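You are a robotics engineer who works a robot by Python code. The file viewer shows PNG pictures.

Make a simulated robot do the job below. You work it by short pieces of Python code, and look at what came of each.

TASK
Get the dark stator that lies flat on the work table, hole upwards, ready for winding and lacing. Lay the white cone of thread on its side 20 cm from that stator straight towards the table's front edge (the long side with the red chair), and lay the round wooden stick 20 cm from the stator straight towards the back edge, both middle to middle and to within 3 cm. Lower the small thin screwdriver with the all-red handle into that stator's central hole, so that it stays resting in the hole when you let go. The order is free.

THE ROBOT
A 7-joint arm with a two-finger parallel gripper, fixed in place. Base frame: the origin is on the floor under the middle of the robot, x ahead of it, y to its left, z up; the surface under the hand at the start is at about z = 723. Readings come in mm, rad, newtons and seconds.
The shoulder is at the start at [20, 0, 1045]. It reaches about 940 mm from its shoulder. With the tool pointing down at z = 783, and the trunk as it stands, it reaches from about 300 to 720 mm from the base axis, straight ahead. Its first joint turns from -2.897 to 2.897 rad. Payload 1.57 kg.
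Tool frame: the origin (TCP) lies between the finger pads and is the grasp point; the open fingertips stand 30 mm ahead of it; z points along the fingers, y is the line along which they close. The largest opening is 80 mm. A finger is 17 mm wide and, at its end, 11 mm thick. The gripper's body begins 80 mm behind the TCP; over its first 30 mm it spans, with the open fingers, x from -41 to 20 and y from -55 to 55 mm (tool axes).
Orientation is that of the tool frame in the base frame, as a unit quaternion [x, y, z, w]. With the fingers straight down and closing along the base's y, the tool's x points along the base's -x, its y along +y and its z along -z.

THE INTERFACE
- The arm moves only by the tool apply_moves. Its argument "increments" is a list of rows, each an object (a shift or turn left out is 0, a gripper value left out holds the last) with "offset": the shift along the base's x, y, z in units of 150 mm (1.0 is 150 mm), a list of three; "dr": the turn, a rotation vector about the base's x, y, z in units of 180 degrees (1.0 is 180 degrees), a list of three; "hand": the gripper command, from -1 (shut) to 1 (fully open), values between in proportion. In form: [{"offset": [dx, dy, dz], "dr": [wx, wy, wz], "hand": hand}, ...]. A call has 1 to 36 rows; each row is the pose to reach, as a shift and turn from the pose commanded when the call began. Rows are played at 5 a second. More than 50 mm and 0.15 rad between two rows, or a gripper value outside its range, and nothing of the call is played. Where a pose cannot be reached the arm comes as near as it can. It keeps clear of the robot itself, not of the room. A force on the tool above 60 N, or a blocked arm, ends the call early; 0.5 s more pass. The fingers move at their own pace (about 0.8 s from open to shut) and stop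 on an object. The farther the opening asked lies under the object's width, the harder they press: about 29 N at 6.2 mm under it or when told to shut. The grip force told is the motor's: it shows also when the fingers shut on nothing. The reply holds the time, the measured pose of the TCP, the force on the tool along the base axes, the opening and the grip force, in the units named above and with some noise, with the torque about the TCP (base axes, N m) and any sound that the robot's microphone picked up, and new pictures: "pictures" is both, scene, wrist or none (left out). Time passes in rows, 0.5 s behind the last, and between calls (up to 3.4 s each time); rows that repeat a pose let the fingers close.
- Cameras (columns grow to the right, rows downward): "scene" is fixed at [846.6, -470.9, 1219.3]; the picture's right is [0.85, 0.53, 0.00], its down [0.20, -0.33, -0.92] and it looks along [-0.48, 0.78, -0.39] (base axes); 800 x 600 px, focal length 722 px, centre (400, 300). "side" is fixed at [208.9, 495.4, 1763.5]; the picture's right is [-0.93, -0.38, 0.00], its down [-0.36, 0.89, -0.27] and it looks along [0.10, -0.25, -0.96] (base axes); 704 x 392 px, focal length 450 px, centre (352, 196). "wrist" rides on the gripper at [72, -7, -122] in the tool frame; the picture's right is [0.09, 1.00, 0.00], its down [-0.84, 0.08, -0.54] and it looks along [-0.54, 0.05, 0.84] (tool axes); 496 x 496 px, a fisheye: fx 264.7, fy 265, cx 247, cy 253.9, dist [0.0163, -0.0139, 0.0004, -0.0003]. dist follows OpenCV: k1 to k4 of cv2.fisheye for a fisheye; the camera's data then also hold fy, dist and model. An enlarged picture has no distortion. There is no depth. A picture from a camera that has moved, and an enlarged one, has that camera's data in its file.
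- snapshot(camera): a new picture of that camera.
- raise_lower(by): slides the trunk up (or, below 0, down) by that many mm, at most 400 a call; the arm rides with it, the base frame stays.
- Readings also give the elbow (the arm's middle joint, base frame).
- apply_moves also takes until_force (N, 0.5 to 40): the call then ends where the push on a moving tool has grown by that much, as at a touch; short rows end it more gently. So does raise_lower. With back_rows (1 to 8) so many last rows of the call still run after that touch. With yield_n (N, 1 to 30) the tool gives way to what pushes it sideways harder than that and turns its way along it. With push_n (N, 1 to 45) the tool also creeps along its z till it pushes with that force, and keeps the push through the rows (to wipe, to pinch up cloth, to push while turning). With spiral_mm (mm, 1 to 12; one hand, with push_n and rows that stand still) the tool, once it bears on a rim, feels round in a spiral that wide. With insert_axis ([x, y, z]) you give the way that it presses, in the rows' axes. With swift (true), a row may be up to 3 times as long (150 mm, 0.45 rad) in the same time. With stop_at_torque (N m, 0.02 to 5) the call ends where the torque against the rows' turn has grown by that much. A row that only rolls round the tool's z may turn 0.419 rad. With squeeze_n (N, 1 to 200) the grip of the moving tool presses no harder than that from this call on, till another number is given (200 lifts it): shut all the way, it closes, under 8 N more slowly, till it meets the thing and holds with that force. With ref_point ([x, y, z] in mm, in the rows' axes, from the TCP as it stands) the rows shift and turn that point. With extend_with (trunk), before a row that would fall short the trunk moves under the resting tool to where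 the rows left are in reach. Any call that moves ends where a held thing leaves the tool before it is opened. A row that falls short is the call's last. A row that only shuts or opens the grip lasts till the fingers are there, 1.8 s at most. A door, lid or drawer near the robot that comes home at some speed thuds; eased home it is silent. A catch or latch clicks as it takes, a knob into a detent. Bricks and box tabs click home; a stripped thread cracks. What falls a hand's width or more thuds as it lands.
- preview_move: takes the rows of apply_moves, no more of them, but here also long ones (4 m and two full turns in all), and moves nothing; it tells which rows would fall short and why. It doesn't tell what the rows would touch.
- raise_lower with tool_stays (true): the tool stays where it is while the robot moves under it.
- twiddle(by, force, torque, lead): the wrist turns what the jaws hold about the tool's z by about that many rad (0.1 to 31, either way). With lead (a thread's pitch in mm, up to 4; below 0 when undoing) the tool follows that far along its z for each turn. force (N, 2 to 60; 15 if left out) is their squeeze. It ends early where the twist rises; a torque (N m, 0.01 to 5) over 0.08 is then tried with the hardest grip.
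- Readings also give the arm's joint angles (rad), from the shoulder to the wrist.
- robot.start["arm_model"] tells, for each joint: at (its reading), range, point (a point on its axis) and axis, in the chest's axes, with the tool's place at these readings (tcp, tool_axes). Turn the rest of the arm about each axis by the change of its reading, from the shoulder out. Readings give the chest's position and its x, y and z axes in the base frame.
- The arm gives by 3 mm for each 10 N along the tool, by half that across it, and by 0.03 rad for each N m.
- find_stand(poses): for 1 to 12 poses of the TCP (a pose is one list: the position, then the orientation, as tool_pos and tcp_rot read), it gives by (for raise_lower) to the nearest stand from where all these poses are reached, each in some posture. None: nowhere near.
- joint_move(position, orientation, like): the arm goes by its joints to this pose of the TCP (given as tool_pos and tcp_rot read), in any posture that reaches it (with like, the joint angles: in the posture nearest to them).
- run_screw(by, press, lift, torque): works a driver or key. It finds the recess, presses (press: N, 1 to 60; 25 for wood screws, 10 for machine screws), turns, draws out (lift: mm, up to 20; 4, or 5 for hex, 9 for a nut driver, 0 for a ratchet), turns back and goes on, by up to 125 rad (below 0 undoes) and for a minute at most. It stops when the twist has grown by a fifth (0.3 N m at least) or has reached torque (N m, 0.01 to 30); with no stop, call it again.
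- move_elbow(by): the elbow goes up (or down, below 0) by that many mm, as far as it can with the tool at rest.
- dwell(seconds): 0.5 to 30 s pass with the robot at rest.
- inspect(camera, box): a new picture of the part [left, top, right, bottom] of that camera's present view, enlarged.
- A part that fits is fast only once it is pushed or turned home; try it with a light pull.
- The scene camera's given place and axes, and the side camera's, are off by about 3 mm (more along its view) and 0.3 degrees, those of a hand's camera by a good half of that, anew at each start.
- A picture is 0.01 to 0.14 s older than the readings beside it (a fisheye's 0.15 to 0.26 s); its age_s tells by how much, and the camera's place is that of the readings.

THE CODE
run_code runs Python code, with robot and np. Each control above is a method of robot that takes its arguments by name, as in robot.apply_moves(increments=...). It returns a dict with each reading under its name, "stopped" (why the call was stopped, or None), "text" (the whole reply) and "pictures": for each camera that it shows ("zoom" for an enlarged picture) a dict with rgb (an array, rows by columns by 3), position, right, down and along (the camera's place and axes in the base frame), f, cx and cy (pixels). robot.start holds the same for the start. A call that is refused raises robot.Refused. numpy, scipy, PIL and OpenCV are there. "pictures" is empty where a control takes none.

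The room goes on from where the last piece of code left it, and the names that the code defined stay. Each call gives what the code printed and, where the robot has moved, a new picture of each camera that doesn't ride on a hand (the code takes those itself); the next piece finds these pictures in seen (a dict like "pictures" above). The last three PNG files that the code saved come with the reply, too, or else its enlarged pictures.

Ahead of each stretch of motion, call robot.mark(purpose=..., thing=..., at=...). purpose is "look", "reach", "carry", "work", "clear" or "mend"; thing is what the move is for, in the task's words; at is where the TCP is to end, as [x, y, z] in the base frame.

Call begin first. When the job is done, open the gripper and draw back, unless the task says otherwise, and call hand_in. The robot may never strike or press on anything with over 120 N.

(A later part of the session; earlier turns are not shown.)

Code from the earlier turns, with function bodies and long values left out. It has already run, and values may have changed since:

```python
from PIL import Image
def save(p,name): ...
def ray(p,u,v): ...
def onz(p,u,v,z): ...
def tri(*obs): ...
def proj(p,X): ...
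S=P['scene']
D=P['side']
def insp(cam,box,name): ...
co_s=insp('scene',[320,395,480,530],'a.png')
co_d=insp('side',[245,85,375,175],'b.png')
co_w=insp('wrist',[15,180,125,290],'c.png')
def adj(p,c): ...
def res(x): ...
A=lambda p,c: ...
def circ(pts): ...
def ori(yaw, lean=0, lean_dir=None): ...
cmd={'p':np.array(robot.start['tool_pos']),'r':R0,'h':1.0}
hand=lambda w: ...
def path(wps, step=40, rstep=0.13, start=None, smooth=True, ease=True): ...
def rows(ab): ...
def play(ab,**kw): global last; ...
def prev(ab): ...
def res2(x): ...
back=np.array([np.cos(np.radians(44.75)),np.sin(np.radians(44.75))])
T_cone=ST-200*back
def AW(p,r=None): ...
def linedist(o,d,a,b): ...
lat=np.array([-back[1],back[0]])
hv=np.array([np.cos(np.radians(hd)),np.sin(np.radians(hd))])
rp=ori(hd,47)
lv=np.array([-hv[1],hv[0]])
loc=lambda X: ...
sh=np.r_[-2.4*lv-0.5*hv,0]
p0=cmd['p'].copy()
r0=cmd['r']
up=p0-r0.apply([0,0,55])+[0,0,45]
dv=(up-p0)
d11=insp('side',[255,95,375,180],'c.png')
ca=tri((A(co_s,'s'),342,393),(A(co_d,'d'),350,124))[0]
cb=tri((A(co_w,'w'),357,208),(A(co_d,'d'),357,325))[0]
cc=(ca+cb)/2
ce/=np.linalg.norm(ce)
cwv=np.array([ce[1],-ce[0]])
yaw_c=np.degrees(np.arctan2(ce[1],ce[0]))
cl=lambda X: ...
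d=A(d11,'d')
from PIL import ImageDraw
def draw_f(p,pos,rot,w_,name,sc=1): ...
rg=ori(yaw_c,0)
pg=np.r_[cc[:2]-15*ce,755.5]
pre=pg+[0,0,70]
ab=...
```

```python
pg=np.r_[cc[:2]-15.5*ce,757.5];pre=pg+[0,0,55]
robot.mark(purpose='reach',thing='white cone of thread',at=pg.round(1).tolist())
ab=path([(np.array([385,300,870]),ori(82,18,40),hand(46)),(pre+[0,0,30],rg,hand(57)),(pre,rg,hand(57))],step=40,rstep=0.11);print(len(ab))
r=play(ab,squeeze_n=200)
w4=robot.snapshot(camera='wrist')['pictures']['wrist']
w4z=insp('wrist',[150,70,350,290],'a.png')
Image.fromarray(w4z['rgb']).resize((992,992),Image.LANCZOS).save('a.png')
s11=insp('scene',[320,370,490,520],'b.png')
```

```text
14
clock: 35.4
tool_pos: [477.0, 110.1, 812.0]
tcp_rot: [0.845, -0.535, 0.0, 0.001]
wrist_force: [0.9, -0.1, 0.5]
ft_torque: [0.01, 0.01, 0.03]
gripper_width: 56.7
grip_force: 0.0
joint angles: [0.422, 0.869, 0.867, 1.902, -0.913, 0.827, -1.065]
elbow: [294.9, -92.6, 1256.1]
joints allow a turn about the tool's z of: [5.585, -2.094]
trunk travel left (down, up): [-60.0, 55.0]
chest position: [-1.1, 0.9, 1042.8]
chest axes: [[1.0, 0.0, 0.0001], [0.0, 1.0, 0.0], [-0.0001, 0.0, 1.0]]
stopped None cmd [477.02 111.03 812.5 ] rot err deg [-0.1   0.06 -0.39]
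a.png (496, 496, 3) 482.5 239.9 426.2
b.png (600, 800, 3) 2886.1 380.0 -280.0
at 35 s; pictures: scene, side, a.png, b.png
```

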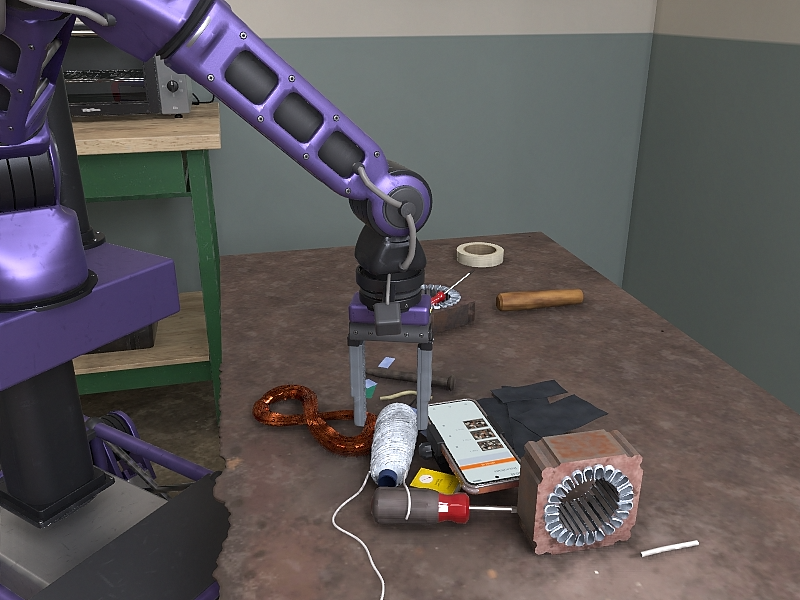

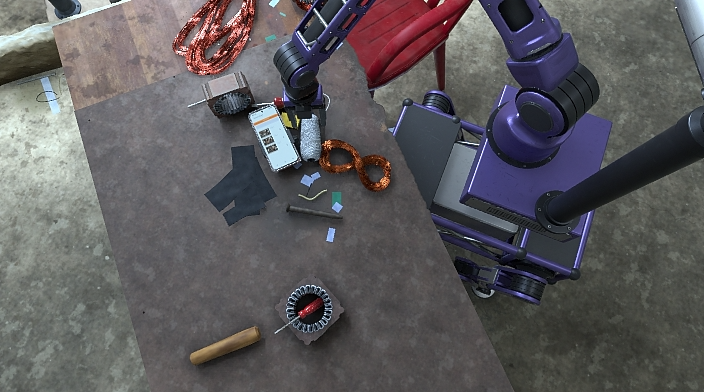

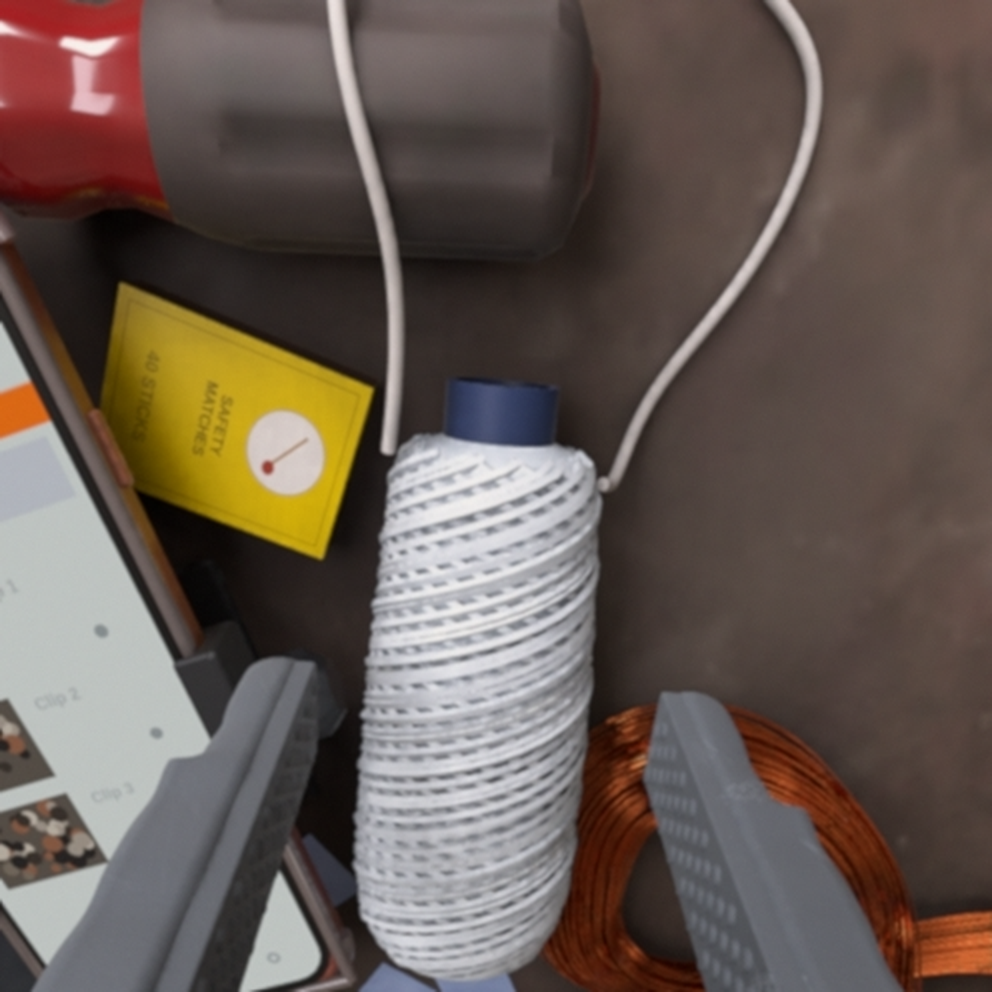

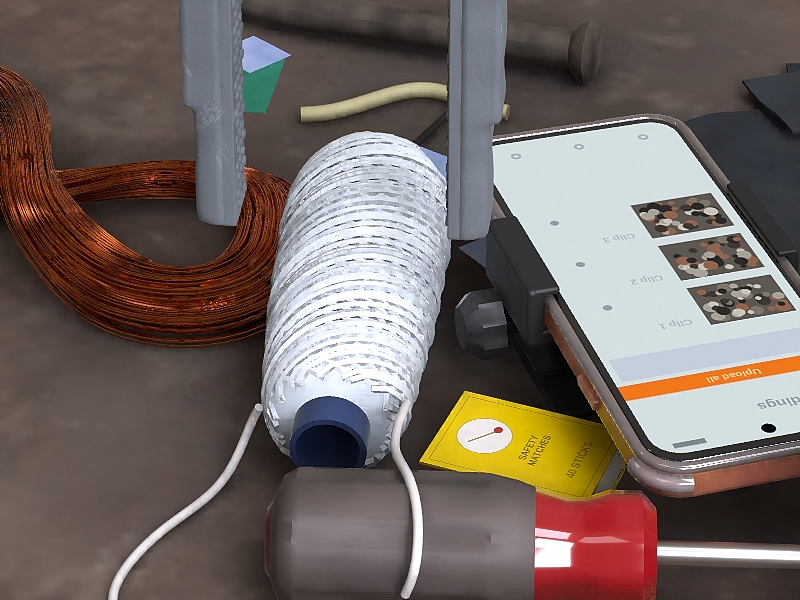

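```python
w=AW(w4z);s=A(s11,'s');d=A(d11,'d')
for ww in(w4z,w):
    for n,o in [('box corner',[(ww,161,279),(s,465,391),(d,270,155)]),('box corner2',[(ww,187,194),(s,420,461),(d,286,98)]),('small end',[(ww,251,192.5),(s,328,454)]),('clamp',[(ww,105,325),(s,527,292),(d,232,157)])]:
        t_=tri(*o);print(n,cl(t_[0]),t_[1],'wrist only',cl(onz(*o[0],t_[0][2])))
    print('knob',cl(onz(ww,155,327,736)),'edges',cl(onz(ww,183.5,320,741)),cl(onz(ww,297.5,328,741)))
print('tool',cl(np.array(last['tool_pos'])),'fingers in scene',cl(onz(s,237,225,782)),cl(onz(s,449,239,782)))
draw_f(w,pg,rg,57,'a.png',2)
df=np.abs(seen['side']['rgb'].astype(int)-D['rgb']).sum(2);Image.fromarray(np.clip(df*2,0,255).astype(np.uint8)).resize((1408,784)).save('b.png')
```

```text
box corner [-26.07  33.4  732.1 ] [1.2, 0.9, 0.8] wrist only [-27.29  33.42 732.1 ]
box corner2 [-59.22  23.65 732.5 ] [1.2, 0.9, 0.9] wrist only [-60.43  23.46 732.5 ]
small end [-63.61  -0.43 737.  ] [0.1, 0.1] wrist only [-63.56  -0.53 737.  ]
clamp [-14.32  50.49 758.2 ] [1.5, 1.0, 0.9] wrist only [-15.68  51.23 758.2 ]
knob [ -7.57  35.52 736.  ] edges [-13.67  22.92 741.  ] [-14.23 -24.98 741.  ]
box corner [-26.51  33.85 732.1 ] [2.0, 1.1, 1.5] wrist only [-28.26  34.84 732.1 ]
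box corner2 [-59.66  24.11 732.5 ] [1.9, 1.0, 1.5] wrist only [-61.34  24.87 732.5 ]
small end [-64.67   0.39 737.9 ] [0.6, 0.6] wrist only [-64.56   0.95 737.9 ]
clamp [-14.85  50.9  758.2 ] [2.5, 1.5, 1.5] wrist only [-16.72  52.58 758.2 ]
knob [ -8.58  36.95 736.  ] edges [-14.67  24.35 741.  ] [-15.22 -23.44 741.  ]
tool [-16.33  -0.43 812.  ] fingers in scene [-24.18 -30.14 782.  ] [-25.1  28.7 782. ]
at 35 s; pictures: a.png, b.png
```

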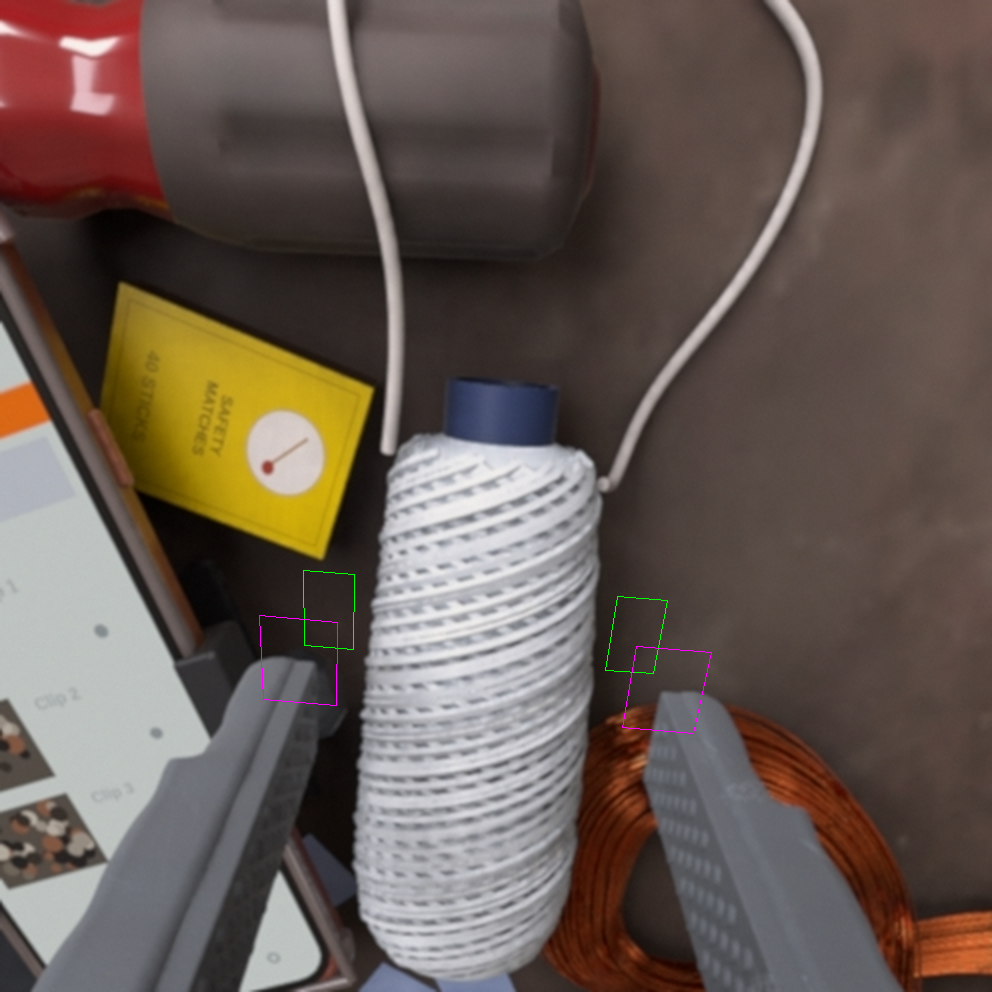

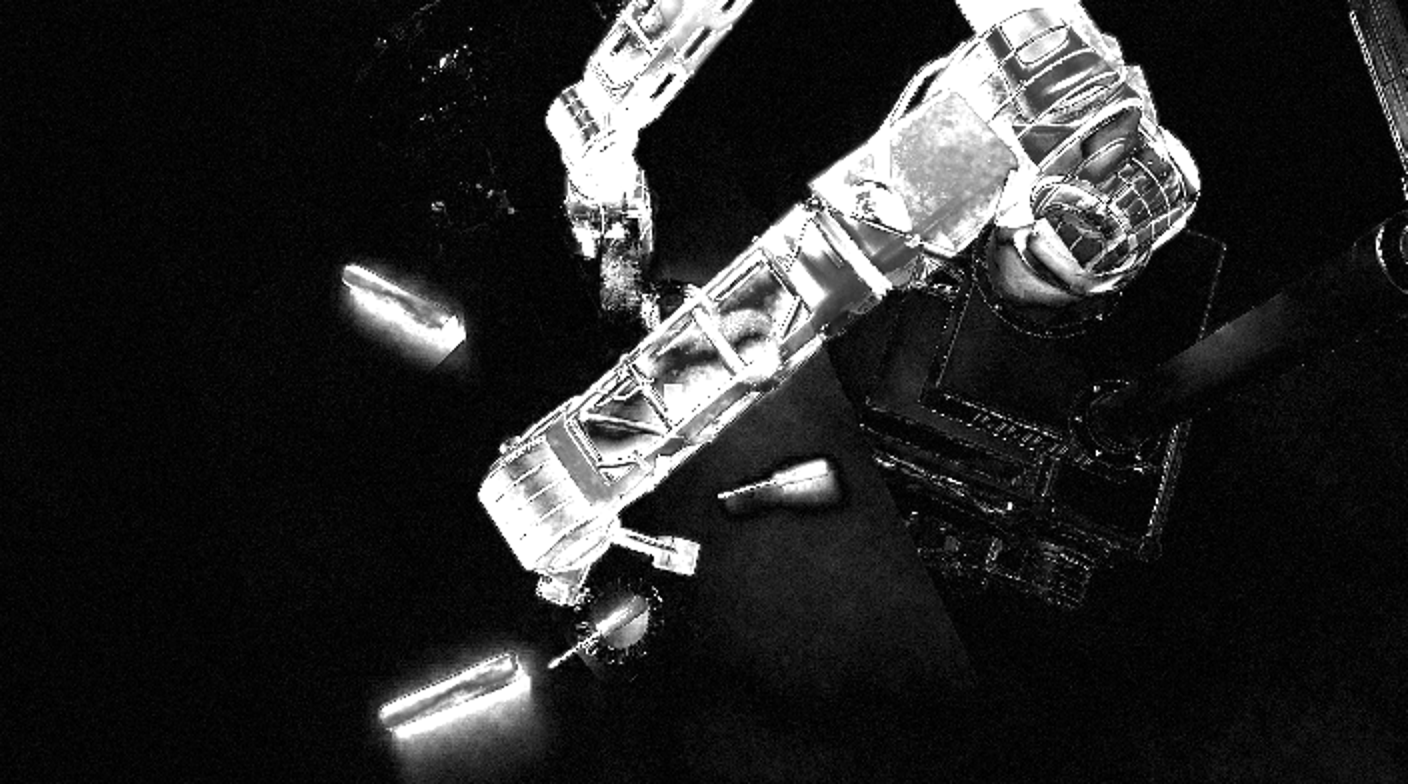

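```python
pg=np.r_[cc[:2]-16.6*ce,756.0]
r=play([(pg+[0,0,dz],rg,hand(57)) for dz in(44,32,22,14,8,3,0)],until_force=3)
if not r['stopped']:
    r=play([(pg,rg,-1)])
g7=insp('wrist',[130,70,370,330],'a.png')
s12=insp('scene',[320,370,490,520],'b.png')
```

```text
clock: 38.1
tool_pos: [477.3, 110.9, 755.1]
tcp_rot: [0.845, -0.535, 0.0, 0.0]
wrist_force: [0.2, -0.1, -0.2]
ft_torque: [-0.03, -0.03, -0.01]
gripper_width: 56.7
grip_force: 0.0
joint angles: [0.363, 0.977, 0.775, 1.883, -1.026, 0.745, -0.99]
elbow: [324.0, -89.2, 1223.9]
joints allow a turn about the tool's z of: [5.585, -2.094]
trunk travel left (down, up): [-60.0, 55.0]
chest position: [-0.1, 0.4, 1045.2]
chest axes: [[1.0, 0.0, 0.0001], [0.0, 1.0, -0.0001], [-0.0001, 0.0001, 1.0]]
stopped None cmd [477.5  110.04 756.  ] rot err deg [-0.   -0.   -0.39]
clock: 39.1
tool_pos: [477.3, 110.8, 755.1]
tcp_rot: [0.845, -0.535, 0.0, 0.0]
wrist_force: [0.1, -0.4, 0.1]
mean force: [-0.38, -0.03, 0.15]
ft_torque: [0.0, 0.0, -0.02]
gripper_width: 40.9
grip_force: 28.4
joint angles: [0.363, 0.977, 0.775, 1.885, -1.026, 0.744, -0.99]
elbow: [323.3, -84.0, 1226.2]
joints allow a turn about the tool's z of: [5.585, -2.094]
trunk travel left (down, up): [-60.0, 55.0]
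chest position: [-0.1, 0.3, 1045.1]
chest axes: [[1.0, 0.0, 0.0], [0.0, 1.0, 0.0], [0.0, 0.0, 1.0]]
stopped None cmd [477.5  110.04 756.  ] rot err deg [-0.   -0.   -0.39]
a.png (496, 496, 3) 403.5 240.6 367.3
b.png (600, 800, 3) 2886.1 380.0 -280.0
at 39 s; pictures: scene, side, a.png, b.png
```

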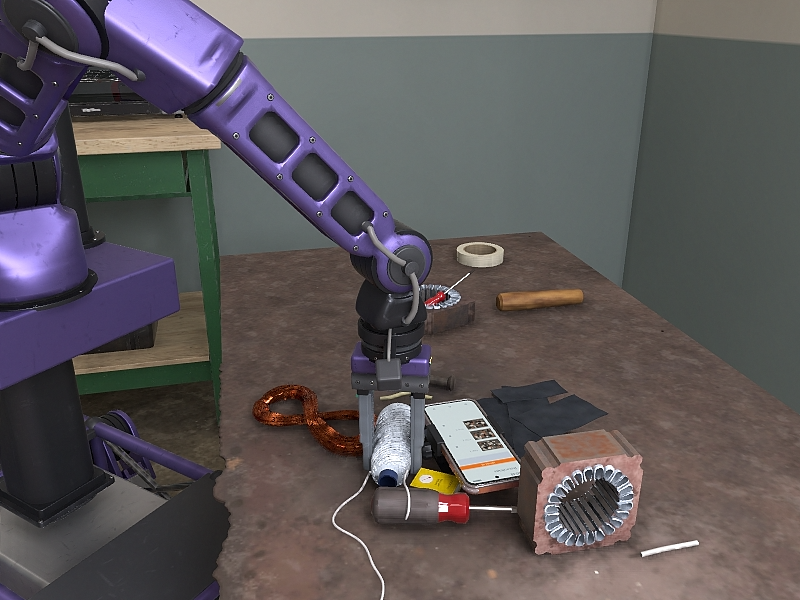

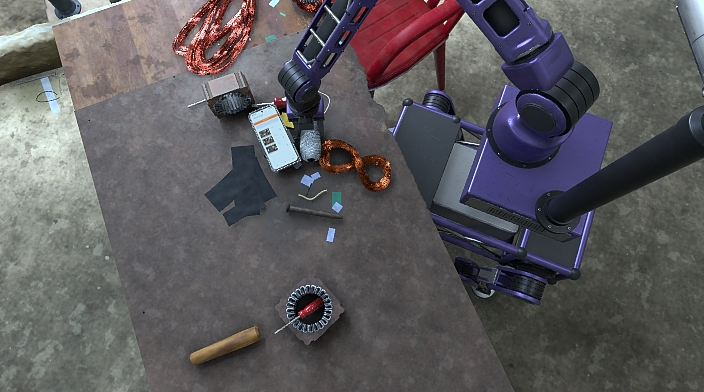

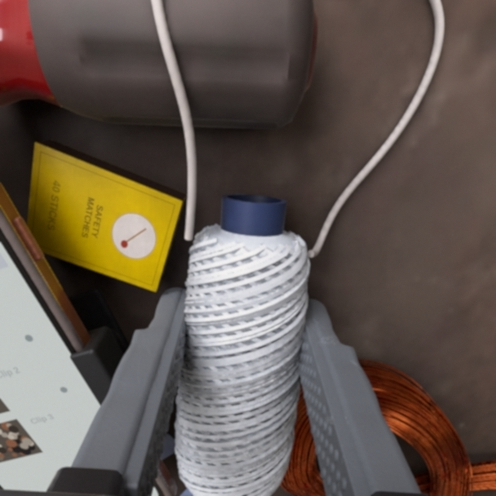

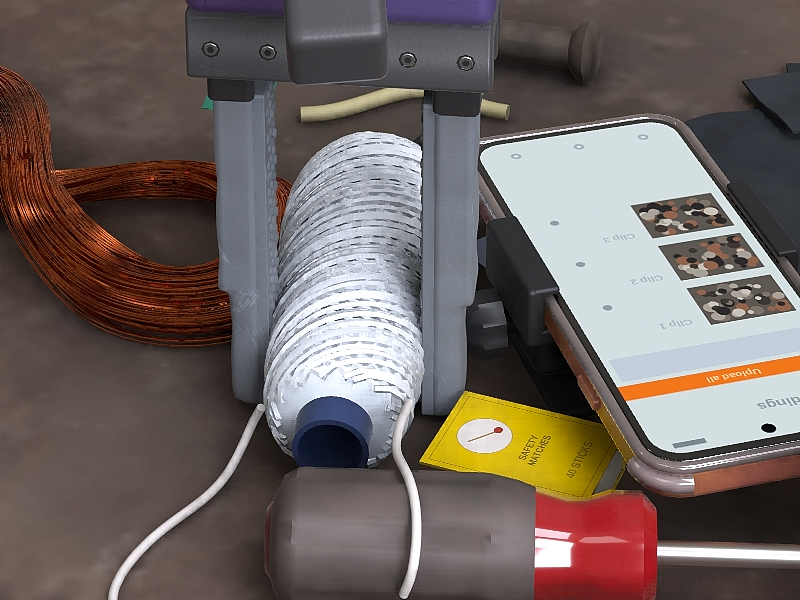

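```python
robot.mark(purpose='carry',thing='white cone of thread',at=[*T_cone.round(1).tolist(),756.0])
r=play([(pg+[0,0,dz],rg,-1) for dz in(4,12,25,42,58)])
g8=insp('wrist',[130,70,370,330],'a.png')
s13=insp('scene',[260,340,540,600],'b.png')
d13=insp('side',[215,30,415,200],'c.png')
```

```text
clock: 40.6
tool_pos: [478.8, 111.9, 813.2]
tcp_rot: [0.845, -0.535, 0.0, 0.001]
wrist_force: [-0.2, 0.3, -1.0]
ft_torque: [-0.01, 0.01, 0.0]
gripper_width: 40.9
grip_force: 28.7
joint angles: [0.422, 0.871, 0.869, 1.901, -0.915, 0.829, -1.061]
elbow: [296.9, -95.7, 1258.8]
joints allow a turn about the tool's z of: [5.585, -2.094]
trunk travel left (down, up): [-60.0, 55.0]
chest position: [0.0, 0.3, 1045.1]
chest axes: [[1.0, 0.0, -0.0001], [0.0, 1.0, 0.0], [0.0001, 0.0, 1.0]]
stopped None cmd [477.5  110.04 814.  ] rot err deg [-0.1   0.06 -0.39]
a.png (496, 496, 3) 403.5 240.6 367.3
b.png (600, 800, 3) 1665.0 400.0 -92.3
c.png (392, 704, 3) 1037.6 437.3 382.8
at 41 s; pictures: scene, side, a.png, b.png, c.png
```

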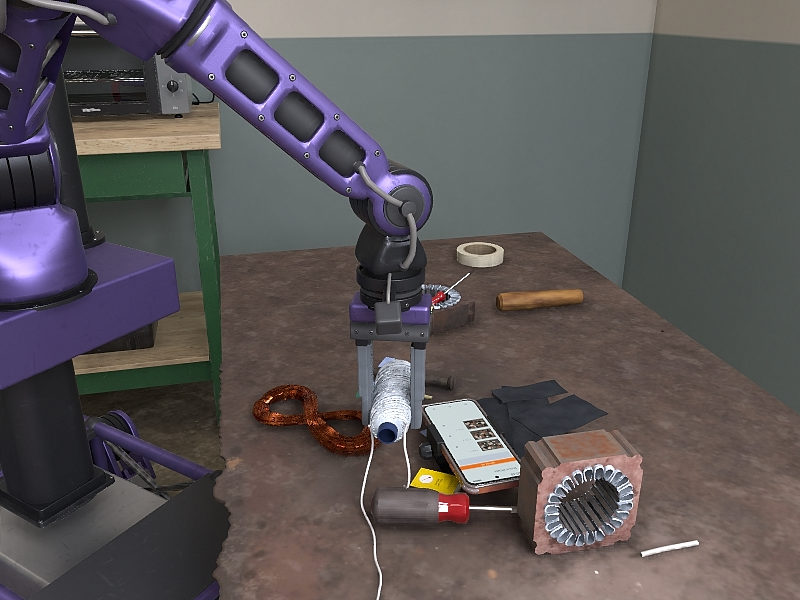

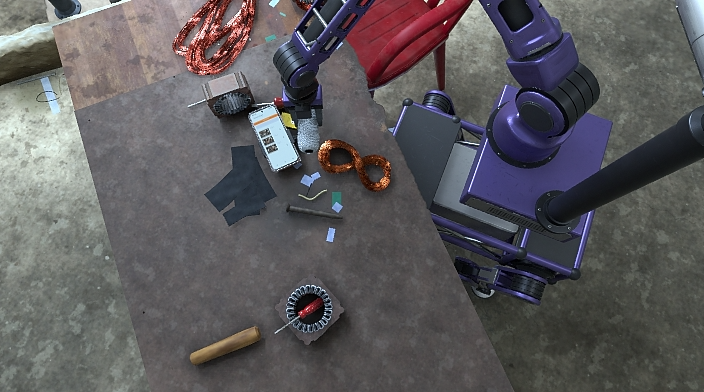

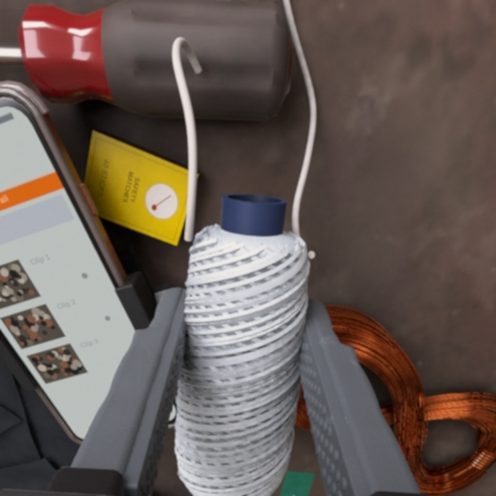

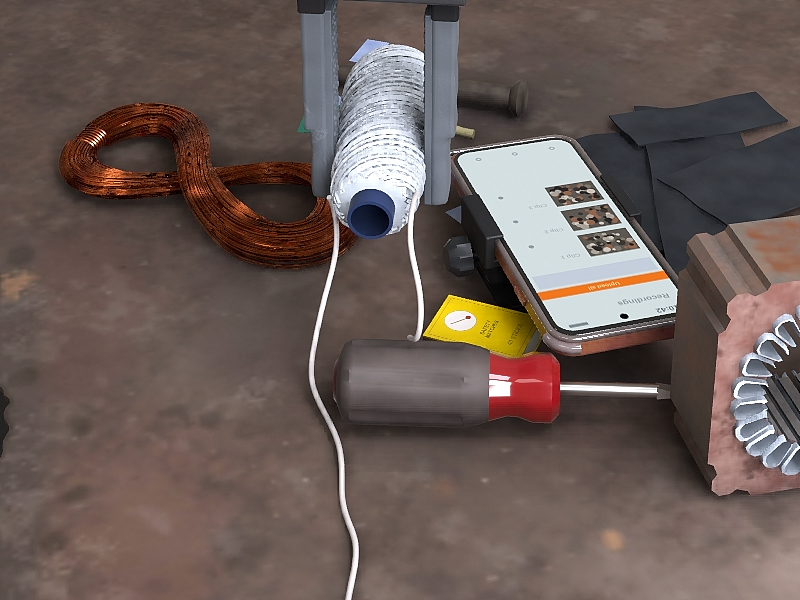

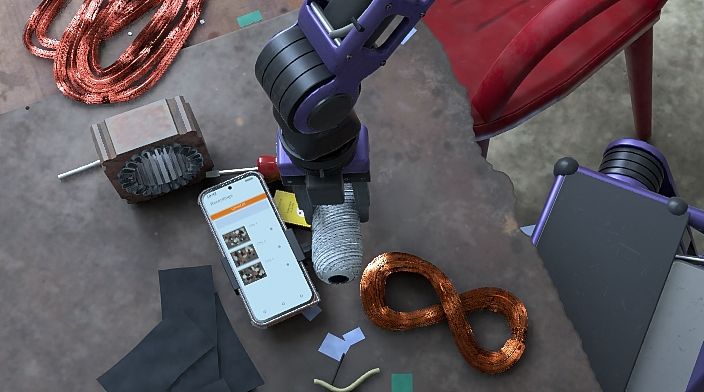

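```python
rp=ori(134.75,0);hv=np.array([np.cos(np.radians(134.75)),np.sin(np.radians(134.75))])
pp=np.r_[T_cone-18*hv,755.3]
robot.mark(purpose='carry',thing='white cone of thread',at=pp.round(1).tolist())
ab=path([(np.r_[pg[:2]+25*hv,885],ori(118,0),-1),(np.r_[pp[:2]-115*hv,885],ori(132,0),-1),(np.r_[pp[:2]-8*hv,772],rp,-1),(pp+[0,0,5],rp,-1)],step=24,rstep=0.09);print(len(ab),pp)
pv=robot.preview_move(increments=rows(ab))['text'];print(pv)
if pv.startswith('every'):
    r=play(ab)
    g9=insp('wrist',[130,70,370,330],'a.png')
    s14=insp('scene',[215,260,495,470],'b.png')
```

```text
22 [174.44 349.61 755.3 ]
every row is in reach
clock: 45.9
tool_pos: [176.1, 350.1, 757.2]
tcp_rot: [0.922, -0.387, -0.002, -0.002]
wrist_force: [0.5, -0.3, -0.3]
ft_torque: [-0.03, -0.04, -0.02]
gripper_width: 40.9
grip_force: 28.8
joint angles: [-0.483, 0.846, 0.766, 2.196, -1.168, 0.595, -0.202]
elbow: [260.8, 157.1, 1264.8]
joints allow a turn about the tool's z of: [5.061, -2.793]
trunk travel left (down, up): [-60.0, 55.0]
chest position: [-0.1, 0.3, 1044.9]
chest axes: [[1.0, 0.0, 0.0], [0.0, 1.0, 0.0], [0.0, 0.0, 1.0]]
stopped None cmd [174.44 349.61 760.3 ] rot err deg [ 0.3   0.12 -0.29]
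a.png (496, 496, 3) 403.5 240.6 367.3
b.png (600, 800, 3) 2061.5 528.6 114.3
at 46 s; pictures: scene, side, a.png, b.png
```

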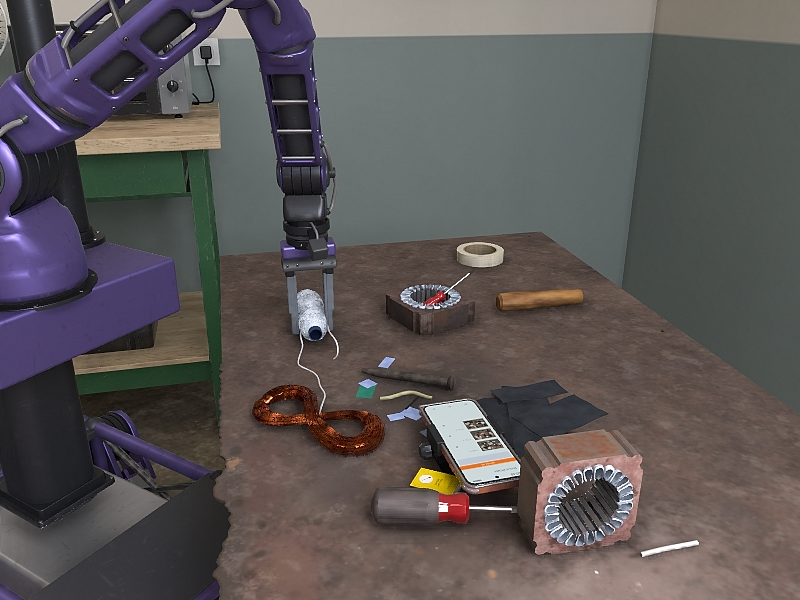

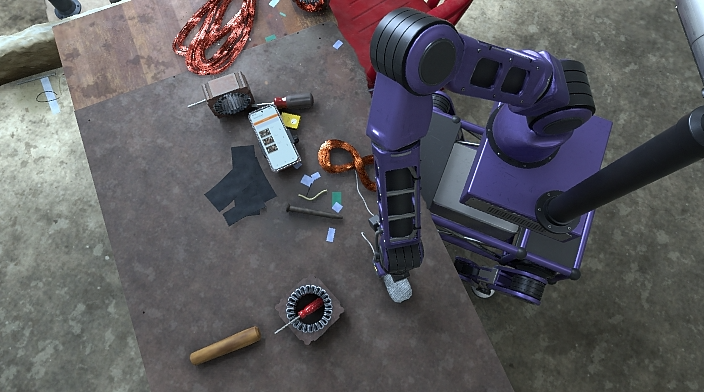

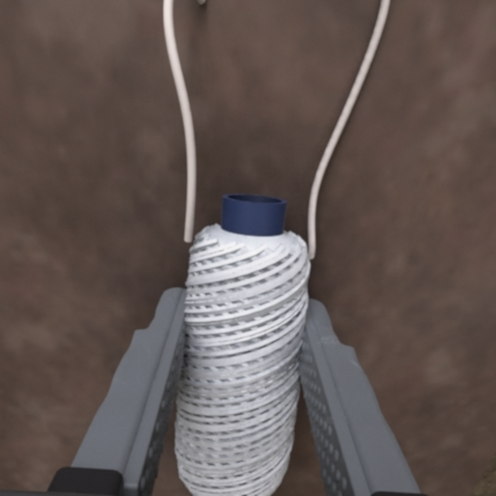

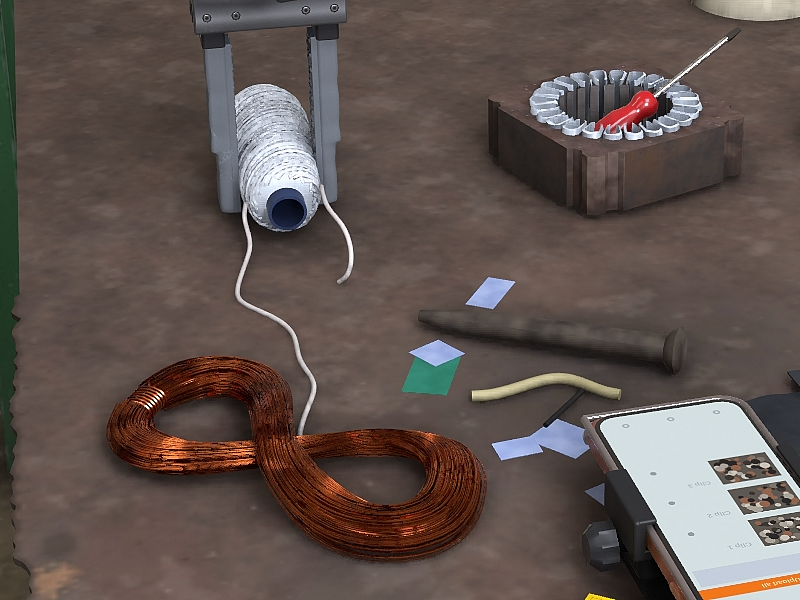

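```python
r=play([(pp+[0,0,dz],rp,-1) for dz in(3,1.5,0.3)],until_force=3)
p0=cmd['p'].copy();r0=cmd['r'];up=p0+[0,0,75];up2=p0+[45,-55,160]
robot.mark(purpose='clear',thing='white cone of thread',at=up2.round(1).tolist())
st={'p':p0,'r':r0,'h':hand(62)}
r=play([(p0,r0,hand(62))]+path([(up,r0,hand(72)),(up2,r0,1)],step=32,start=st))
s15=insp('scene',[270,220,600,400],'a.png')
d15=insp('side',[180,235,450,385],'b.png')
```

```text
clock: 46.8
tool_pos: [176.3, 350.2, 754.8]
tcp_rot: [0.922, -0.387, -0.003, -0.002]
wrist_force: [0.1, 0.4, -0.8]
ft_torque: [0.01, -0.02, 0.02]
gripper_width: 40.9
grip_force: 29.0
joint angles: [-0.49, 0.85, 0.757, 2.197, -1.178, 0.59, -0.192]
elbow: [262.6, 154.0, 1262.6]
joints allow a turn about the tool's z of: [5.236, -2.967]
trunk travel left (down, up): [-60.0, 55.0]
chest position: [-0.1, 0.3, 1044.9]
chest axes: [[1.0, 0.0, 0.0], [0.0, 1.0, 0.0], [0.0, 0.0, 1.0]]
stopped None cmd [174.44 349.61 755.6 ] rot err deg [ 0.34  0.23 -0.29]
clock: 49.1
tool_pos: [220.3, 296.6, 915.4]
tcp_rot: [0.922, -0.387, -0.004, -0.003]
wrist_force: [-0.2, -0.7, 0.5]
ft_torque: [-0.02, -0.03, 0.05]
gripper_width: 79.2
grip_force: 0.0
joint angles: [0.117, 0.531, 1.281, 2.258, -0.7, 0.843, -0.721]
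elbow: [216.9, 12.9, 1351.5]
joints allow a turn about the tool's z of: [3.142, -2.793]
trunk travel left (down, up): [-60.0, 55.0]
chest position: [0.0, 0.3, 1045.3]
chest axes: [[1.0, 0.0, -0.0001], [0.0, 1.0, 0.0], [0.0001, 0.0, 1.0]]
stopped None cmd [219.44 294.61 915.6 ] rot err deg [ 0.49  0.29 -0.29]
a.png (600, 800, 3) 1749.1 315.2 275.8
b.png (392, 704, 3) 1173.2 448.5 -101.2
at 49 s; pictures: scene, side, a.png, b.png
```

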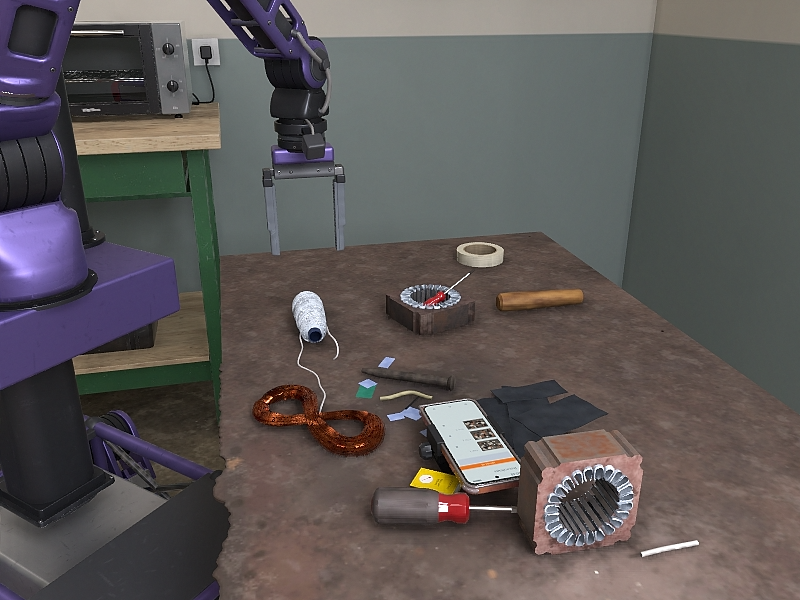

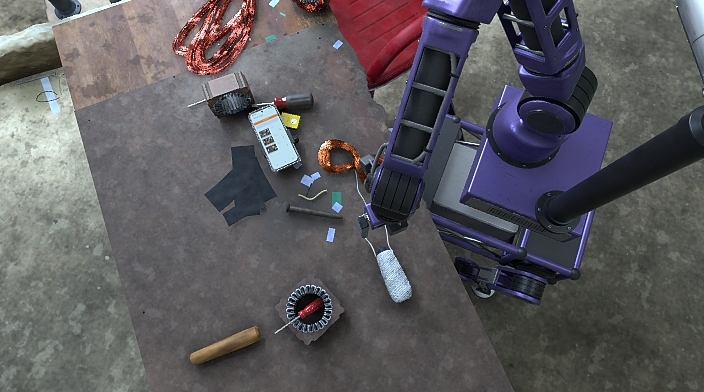

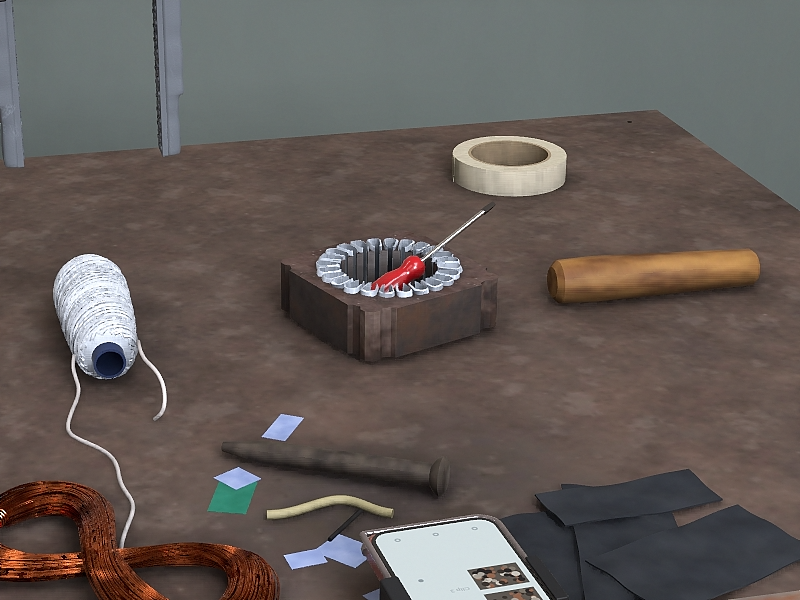

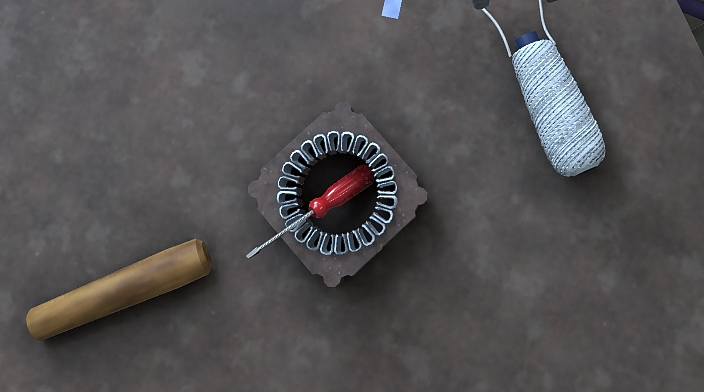

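```python
d=A(d15,'d');sc=onz(d,337,193,761)
for n,m in(('stick',(onz(d,30,325,734)+onz(d,207,255,736))/2),('cone',(onz(d,525,35,737)+onz(d,584,170,742))/2)):
    print(n,m,'along',(m-sc)[:2]@back,'across',(m-sc)[:2]@lat)
now=robot.snapshot(camera='scene')['pictures']['scene']
df=np.abs(now['rgb'].astype(int)-S['rgb']).sum(2);Image.fromarray(np.clip(df*2,0,255).astype(np.uint8)).save('a.png')
```

```text
stick [442.89 644.89 735.  ] along 198.12327955610345 across 2.526528504544864
cone [163.23 361.44 739.5 ] along -200.0426856015054 across -1.8841333850848136
at 49 s; pictures: a.png
```

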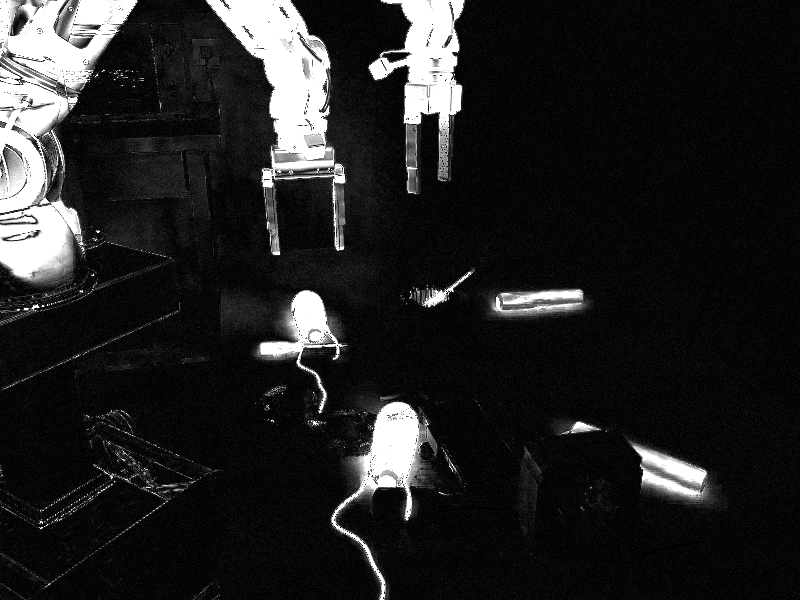

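Request:
hand_in()

```text
Handed in.
```

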